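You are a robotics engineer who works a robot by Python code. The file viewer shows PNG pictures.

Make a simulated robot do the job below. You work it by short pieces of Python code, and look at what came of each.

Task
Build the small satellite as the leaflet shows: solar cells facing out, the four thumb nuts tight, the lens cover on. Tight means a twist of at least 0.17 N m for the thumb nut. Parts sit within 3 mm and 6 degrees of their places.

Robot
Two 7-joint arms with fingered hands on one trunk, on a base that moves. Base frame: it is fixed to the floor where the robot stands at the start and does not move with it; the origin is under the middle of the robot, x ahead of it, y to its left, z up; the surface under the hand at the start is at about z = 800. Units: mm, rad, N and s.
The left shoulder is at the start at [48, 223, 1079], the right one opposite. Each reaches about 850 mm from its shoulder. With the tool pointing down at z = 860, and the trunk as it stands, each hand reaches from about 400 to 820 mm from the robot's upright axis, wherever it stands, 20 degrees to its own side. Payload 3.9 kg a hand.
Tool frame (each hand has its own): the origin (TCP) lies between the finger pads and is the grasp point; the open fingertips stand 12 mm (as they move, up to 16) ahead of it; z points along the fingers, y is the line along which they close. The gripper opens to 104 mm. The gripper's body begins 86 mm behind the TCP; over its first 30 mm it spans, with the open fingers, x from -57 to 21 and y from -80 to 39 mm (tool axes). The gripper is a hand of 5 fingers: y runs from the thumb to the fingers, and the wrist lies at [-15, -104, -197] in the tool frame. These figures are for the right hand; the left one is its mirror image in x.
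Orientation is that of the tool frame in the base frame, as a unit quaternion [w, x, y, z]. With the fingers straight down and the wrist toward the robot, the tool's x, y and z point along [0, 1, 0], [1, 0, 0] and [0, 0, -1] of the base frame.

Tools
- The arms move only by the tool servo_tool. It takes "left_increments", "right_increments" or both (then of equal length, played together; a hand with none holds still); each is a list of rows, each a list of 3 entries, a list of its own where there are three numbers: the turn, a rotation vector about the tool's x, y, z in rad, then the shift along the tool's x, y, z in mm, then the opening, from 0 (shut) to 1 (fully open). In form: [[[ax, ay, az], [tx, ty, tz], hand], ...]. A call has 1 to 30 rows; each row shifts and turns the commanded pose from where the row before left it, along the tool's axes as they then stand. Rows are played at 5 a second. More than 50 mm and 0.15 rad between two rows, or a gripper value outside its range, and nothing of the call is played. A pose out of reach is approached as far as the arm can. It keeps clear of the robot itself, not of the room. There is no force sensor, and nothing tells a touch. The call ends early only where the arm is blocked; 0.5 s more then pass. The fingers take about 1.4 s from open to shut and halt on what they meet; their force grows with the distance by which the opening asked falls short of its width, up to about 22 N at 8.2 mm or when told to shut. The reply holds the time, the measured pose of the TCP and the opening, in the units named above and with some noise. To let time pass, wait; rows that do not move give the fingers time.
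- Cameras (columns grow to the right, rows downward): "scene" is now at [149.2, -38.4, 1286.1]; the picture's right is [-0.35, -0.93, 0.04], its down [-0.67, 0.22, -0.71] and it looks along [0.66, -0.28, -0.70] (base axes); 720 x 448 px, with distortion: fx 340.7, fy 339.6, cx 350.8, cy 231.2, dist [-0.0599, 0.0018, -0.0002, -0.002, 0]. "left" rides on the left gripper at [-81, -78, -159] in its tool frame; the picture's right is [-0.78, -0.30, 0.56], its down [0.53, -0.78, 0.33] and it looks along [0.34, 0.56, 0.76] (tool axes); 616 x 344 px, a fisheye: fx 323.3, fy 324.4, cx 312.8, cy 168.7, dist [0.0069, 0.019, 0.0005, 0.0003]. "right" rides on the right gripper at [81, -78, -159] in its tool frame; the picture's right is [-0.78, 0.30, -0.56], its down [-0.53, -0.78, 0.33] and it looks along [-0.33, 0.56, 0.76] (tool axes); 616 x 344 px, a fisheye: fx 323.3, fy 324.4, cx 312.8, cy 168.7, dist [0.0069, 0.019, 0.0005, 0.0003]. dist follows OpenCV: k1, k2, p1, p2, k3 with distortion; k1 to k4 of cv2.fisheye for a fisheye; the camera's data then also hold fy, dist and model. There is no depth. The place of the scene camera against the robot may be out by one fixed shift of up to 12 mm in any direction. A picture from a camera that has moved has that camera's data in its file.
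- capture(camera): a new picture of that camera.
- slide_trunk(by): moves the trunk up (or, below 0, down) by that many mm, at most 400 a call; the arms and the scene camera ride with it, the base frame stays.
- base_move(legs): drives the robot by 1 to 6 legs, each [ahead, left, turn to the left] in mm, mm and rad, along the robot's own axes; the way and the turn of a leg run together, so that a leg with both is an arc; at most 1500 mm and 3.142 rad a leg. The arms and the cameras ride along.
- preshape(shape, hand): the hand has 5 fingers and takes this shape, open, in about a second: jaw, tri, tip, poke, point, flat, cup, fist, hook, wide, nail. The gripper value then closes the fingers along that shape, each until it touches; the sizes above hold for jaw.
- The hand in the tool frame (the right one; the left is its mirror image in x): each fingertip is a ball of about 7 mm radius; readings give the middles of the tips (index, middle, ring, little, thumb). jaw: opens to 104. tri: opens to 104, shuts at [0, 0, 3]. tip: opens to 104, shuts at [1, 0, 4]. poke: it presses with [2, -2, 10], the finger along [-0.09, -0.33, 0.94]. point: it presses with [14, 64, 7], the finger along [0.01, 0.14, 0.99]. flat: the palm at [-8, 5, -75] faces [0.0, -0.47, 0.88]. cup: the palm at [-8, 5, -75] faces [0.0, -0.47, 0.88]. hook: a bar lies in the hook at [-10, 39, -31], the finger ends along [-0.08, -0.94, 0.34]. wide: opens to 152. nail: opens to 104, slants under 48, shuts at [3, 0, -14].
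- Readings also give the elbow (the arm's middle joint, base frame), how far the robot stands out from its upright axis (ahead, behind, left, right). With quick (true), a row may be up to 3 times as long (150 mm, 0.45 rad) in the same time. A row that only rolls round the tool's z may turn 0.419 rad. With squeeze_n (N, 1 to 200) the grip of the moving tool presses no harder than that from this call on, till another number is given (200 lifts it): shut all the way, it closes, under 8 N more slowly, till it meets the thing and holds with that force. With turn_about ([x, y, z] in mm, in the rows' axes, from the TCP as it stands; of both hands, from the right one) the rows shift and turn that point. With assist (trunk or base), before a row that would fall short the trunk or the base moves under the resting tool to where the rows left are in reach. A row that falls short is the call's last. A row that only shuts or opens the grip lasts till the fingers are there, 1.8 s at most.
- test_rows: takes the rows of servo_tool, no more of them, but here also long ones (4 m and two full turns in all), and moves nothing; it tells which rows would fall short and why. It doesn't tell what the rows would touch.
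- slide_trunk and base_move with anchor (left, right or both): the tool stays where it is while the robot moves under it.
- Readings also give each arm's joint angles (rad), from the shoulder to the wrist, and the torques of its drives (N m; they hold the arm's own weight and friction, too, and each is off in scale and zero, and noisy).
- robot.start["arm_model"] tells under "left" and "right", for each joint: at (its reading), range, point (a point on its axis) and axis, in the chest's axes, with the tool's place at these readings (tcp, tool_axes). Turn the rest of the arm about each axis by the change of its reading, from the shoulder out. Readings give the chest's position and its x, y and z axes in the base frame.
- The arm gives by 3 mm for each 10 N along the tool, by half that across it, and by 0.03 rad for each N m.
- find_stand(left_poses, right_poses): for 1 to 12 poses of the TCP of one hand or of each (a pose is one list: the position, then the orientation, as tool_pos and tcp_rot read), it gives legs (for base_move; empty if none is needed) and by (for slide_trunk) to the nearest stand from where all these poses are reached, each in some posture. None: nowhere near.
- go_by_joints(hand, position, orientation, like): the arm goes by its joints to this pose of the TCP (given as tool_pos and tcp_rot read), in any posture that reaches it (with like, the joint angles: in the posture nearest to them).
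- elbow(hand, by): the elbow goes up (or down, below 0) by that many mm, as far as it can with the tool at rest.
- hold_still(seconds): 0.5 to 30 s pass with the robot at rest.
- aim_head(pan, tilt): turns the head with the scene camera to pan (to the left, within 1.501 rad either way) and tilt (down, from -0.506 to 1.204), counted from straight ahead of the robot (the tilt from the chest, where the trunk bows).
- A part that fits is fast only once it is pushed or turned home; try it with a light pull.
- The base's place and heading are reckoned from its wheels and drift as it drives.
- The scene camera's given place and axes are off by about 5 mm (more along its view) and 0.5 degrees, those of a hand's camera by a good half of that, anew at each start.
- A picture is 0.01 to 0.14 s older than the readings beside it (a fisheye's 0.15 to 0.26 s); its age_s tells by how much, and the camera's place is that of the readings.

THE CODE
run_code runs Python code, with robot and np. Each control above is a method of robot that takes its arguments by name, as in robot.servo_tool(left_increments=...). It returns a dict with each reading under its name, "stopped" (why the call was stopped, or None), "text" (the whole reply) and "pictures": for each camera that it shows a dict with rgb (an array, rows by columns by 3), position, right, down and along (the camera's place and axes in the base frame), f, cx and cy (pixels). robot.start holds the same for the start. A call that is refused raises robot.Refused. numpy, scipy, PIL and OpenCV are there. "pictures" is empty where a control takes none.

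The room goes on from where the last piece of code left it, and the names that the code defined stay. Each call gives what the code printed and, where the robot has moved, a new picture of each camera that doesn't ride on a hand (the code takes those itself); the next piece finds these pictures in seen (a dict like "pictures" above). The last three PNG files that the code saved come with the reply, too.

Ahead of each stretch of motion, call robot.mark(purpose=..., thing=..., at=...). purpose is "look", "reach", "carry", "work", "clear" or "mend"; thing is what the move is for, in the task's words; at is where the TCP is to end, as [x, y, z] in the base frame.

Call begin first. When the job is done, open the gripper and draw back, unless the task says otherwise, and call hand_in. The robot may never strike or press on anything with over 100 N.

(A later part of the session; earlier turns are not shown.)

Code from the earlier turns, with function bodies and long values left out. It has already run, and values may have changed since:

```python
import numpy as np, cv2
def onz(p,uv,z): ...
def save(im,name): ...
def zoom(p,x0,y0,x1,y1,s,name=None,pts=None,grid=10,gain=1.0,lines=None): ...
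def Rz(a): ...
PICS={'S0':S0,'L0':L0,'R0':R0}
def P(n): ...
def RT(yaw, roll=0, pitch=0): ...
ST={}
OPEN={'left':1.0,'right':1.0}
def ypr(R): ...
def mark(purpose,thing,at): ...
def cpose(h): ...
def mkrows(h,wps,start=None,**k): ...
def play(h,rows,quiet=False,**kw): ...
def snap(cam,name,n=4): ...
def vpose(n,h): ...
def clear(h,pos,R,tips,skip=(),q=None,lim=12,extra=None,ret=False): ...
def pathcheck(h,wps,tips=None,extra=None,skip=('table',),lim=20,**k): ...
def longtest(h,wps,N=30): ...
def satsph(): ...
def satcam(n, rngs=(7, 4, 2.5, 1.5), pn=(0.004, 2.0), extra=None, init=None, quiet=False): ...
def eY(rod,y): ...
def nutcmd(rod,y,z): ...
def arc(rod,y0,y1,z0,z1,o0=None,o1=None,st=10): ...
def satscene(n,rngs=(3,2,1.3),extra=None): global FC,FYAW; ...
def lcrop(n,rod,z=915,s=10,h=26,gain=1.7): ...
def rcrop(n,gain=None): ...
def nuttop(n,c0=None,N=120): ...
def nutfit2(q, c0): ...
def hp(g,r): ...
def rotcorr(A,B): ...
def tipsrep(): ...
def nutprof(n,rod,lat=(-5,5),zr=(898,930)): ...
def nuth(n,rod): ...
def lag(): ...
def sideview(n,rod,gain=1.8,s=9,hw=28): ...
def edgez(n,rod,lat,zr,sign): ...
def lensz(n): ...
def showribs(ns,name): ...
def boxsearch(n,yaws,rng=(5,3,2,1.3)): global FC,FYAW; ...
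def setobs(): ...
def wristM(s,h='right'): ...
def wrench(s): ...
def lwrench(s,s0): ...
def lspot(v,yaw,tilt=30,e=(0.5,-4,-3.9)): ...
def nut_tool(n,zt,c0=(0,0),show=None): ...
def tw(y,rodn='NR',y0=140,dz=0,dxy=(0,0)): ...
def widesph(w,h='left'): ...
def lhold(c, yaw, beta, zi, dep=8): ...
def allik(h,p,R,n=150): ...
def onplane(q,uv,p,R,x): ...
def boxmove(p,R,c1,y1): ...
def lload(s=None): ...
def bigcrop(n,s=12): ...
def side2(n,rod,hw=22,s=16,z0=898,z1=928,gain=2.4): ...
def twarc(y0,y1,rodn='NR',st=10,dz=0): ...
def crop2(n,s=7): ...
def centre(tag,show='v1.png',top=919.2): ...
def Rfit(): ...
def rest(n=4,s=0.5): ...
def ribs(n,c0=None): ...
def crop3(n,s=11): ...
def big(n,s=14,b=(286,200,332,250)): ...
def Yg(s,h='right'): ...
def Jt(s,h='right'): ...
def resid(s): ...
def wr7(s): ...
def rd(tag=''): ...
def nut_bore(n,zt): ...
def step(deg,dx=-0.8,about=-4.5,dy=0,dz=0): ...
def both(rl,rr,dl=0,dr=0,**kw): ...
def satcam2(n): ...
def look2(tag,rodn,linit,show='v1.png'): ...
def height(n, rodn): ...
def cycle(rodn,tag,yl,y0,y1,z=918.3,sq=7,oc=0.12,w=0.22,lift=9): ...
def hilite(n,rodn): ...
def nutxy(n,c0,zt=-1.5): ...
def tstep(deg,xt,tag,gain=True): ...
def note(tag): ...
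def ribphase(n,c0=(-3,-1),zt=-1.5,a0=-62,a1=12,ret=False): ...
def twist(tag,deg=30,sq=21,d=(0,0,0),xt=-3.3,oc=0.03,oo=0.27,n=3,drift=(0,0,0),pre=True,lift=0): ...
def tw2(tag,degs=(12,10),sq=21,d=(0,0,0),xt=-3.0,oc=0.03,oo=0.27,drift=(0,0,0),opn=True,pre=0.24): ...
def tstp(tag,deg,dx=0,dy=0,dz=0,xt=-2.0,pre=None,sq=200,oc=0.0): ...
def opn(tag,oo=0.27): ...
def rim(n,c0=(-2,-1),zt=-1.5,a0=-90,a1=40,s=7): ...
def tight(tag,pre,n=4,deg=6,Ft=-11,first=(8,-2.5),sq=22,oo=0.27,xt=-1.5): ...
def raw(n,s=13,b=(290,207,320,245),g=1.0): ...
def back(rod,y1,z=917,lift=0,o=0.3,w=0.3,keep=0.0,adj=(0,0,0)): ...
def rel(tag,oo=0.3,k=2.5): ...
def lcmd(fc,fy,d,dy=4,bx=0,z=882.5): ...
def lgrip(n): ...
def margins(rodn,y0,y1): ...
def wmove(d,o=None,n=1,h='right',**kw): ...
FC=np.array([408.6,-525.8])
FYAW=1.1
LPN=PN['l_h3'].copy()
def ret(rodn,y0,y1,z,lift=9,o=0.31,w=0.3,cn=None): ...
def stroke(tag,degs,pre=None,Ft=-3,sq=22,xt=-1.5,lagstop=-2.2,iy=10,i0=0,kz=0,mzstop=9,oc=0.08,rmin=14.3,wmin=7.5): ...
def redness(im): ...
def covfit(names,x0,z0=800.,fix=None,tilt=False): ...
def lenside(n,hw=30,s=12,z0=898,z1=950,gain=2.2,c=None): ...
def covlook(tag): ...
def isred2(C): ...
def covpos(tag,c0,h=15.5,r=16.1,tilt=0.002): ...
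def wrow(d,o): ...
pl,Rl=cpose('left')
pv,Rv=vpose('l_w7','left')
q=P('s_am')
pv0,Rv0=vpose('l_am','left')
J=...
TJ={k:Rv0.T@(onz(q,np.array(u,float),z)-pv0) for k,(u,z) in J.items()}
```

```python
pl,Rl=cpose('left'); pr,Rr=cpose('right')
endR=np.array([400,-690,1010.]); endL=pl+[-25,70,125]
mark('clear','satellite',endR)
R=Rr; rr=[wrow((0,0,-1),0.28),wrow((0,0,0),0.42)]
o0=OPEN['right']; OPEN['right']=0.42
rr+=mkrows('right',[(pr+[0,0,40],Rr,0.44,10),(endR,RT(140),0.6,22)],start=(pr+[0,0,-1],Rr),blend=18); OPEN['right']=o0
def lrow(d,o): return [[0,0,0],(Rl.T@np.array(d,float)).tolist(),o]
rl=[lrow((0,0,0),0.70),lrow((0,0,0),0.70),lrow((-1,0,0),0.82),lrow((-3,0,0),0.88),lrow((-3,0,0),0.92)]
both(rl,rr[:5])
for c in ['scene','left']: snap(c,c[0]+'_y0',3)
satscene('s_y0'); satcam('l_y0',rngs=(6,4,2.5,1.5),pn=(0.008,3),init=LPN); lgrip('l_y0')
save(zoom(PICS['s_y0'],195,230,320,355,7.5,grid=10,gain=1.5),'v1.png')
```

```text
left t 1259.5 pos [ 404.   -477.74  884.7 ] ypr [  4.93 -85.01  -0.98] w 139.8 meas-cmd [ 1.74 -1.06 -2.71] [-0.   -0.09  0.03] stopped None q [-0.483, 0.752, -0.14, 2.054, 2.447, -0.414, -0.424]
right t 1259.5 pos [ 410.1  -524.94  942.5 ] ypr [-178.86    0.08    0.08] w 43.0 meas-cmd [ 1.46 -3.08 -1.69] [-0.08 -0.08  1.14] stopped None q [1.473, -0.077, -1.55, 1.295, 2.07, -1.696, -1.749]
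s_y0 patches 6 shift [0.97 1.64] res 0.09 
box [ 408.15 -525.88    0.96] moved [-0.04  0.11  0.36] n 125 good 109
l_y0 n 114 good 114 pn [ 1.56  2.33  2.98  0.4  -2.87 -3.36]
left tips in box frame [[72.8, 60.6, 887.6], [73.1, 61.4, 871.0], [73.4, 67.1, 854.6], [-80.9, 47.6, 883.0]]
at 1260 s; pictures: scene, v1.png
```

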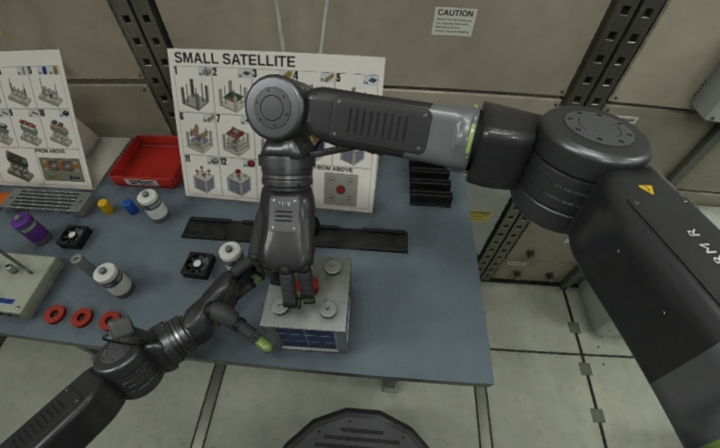

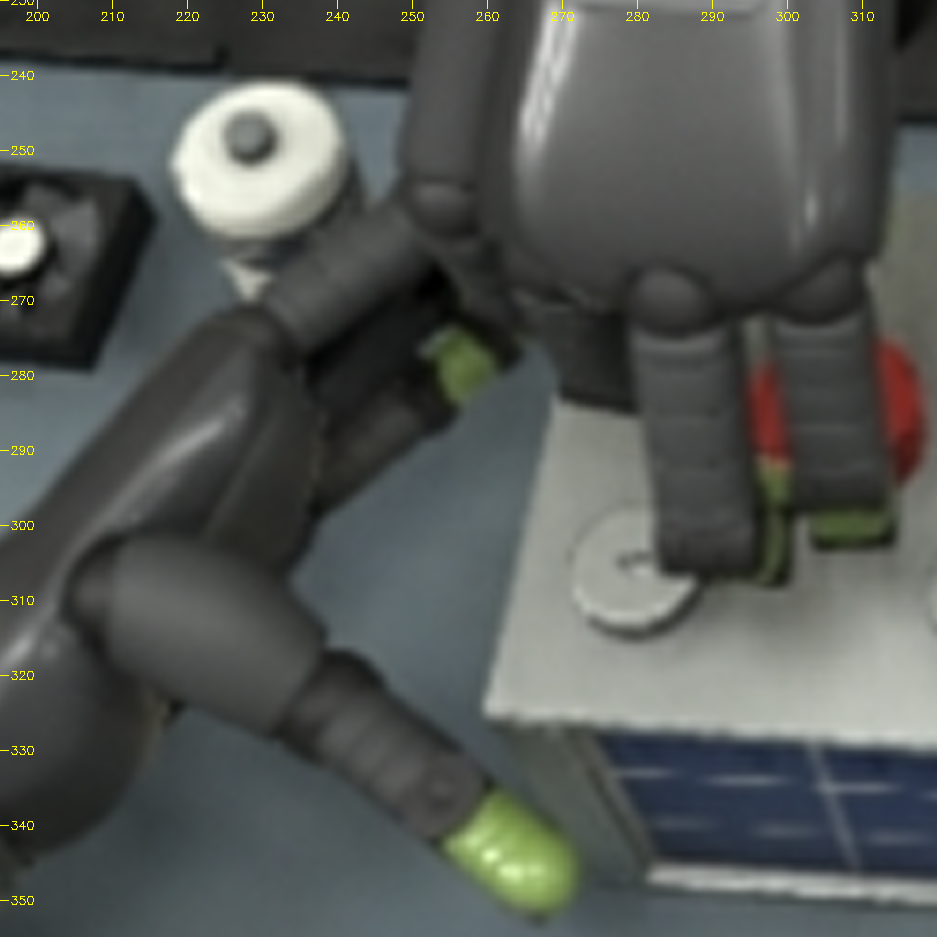

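```python
pl,Rl=cpose('left'); endL=pl+[-20,60,135]
wl=[(pl+[-1,1,62],Rl,0.92,12),(endL,RT(0,-85,0),0.92,20)]
pathcheck('left',wl,tips=widesph(128),blend=15,lim=10); longtest('left',wl)
rl=mkrows('left',wl,blend=15)
mark('clear','satellite',endR)
both(rl,rr[5:],2,0)
for c in ['scene','left','right']: snap(c,c[0]+'_fin',4)
satscene('s_fin')
save(np.hstack([zoom(PICS['s_fin'],215,225,375,370,6.5,grid=0,gain=1.4)[:940],np.vstack([cv2.resize(PICS['l_fin']['rgb'],(842,470)),cv2.resize(PICS['r_fin']['rgb'],(842,470))])]),'v1.png')
```

```text
12 rows; margin 0.20 err 0.0 end elbow [  -2. -109. 1068.] q [-0.87  1.04  0.49  2.31  2.63 -0.5  -0.15] {'sat': (-2.4, 'middletip', [402.0, -476.0, 912.0]), 'tube2': (8.0, 'little', [402.0, -477.0, 891.0]), 'bottle2': (8.4, 'little', [402.0, -476.0, 912.0])}
every row is in reach
left fingertips at the last pose, as now bent (base frame): [[460.0, -406.0, 1027.0], [460.0, -405.0, 1010.0], [461.0, -400.0, 993.0], [456.0, -379.0, 979.0], [305.0, -405.0, 1021.0]]
left t 1263.4 pos [ 382.19 -416.34 1020.5 ] ypr [ -1.39 -85.07  -1.27] w 139.8 meas-cmd [-0.06  0.34 -1.91] [-0.07 -0.11 -0.12] stopped None q [-0.749, 0.904, 0.447, 2.29, 2.4, -0.609, 0.037]
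right t 1263.4 pos [ 403.91 -693.04 1008.8 ] ypr [140.93  -0.16   0.2 ] w 62.7 meas-cmd [ 3.91 -3.04 -1.2 ] [-0.01 -0.26  0.93] stopped None q [1.546, 0.648, -1.44, 1.918, 2.157, -1.431, -1.199]
s_fin patches 11 shift [0.5  2.68] res 0.08 
box [ 407.37 -525.22    0.97] moved [-0.78  0.66  0.02] n 172 good 150
at 1263 s; pictures: scene, v1.png
```

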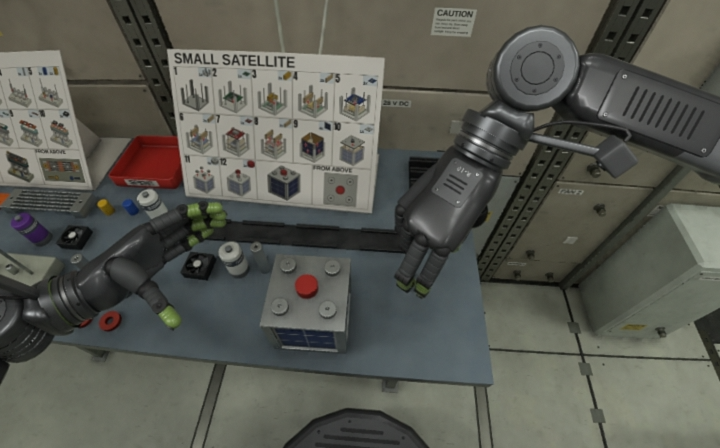

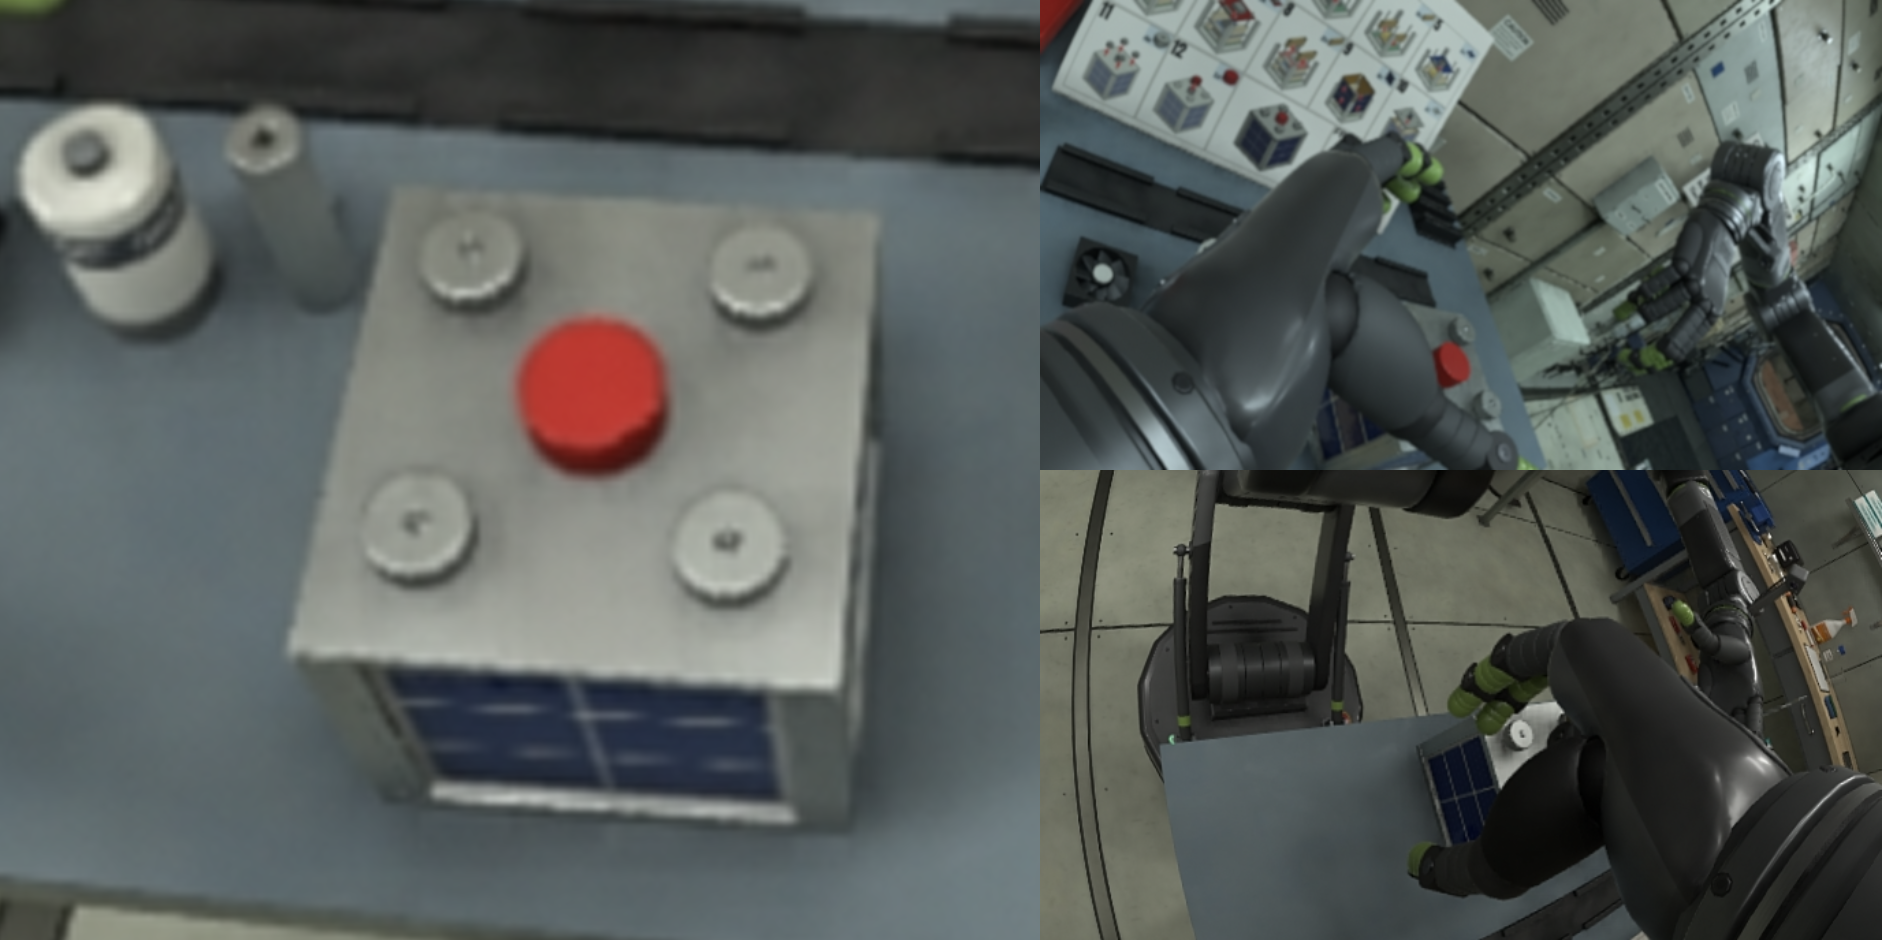

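Request:
hand_in()

```text
Handed in.
```

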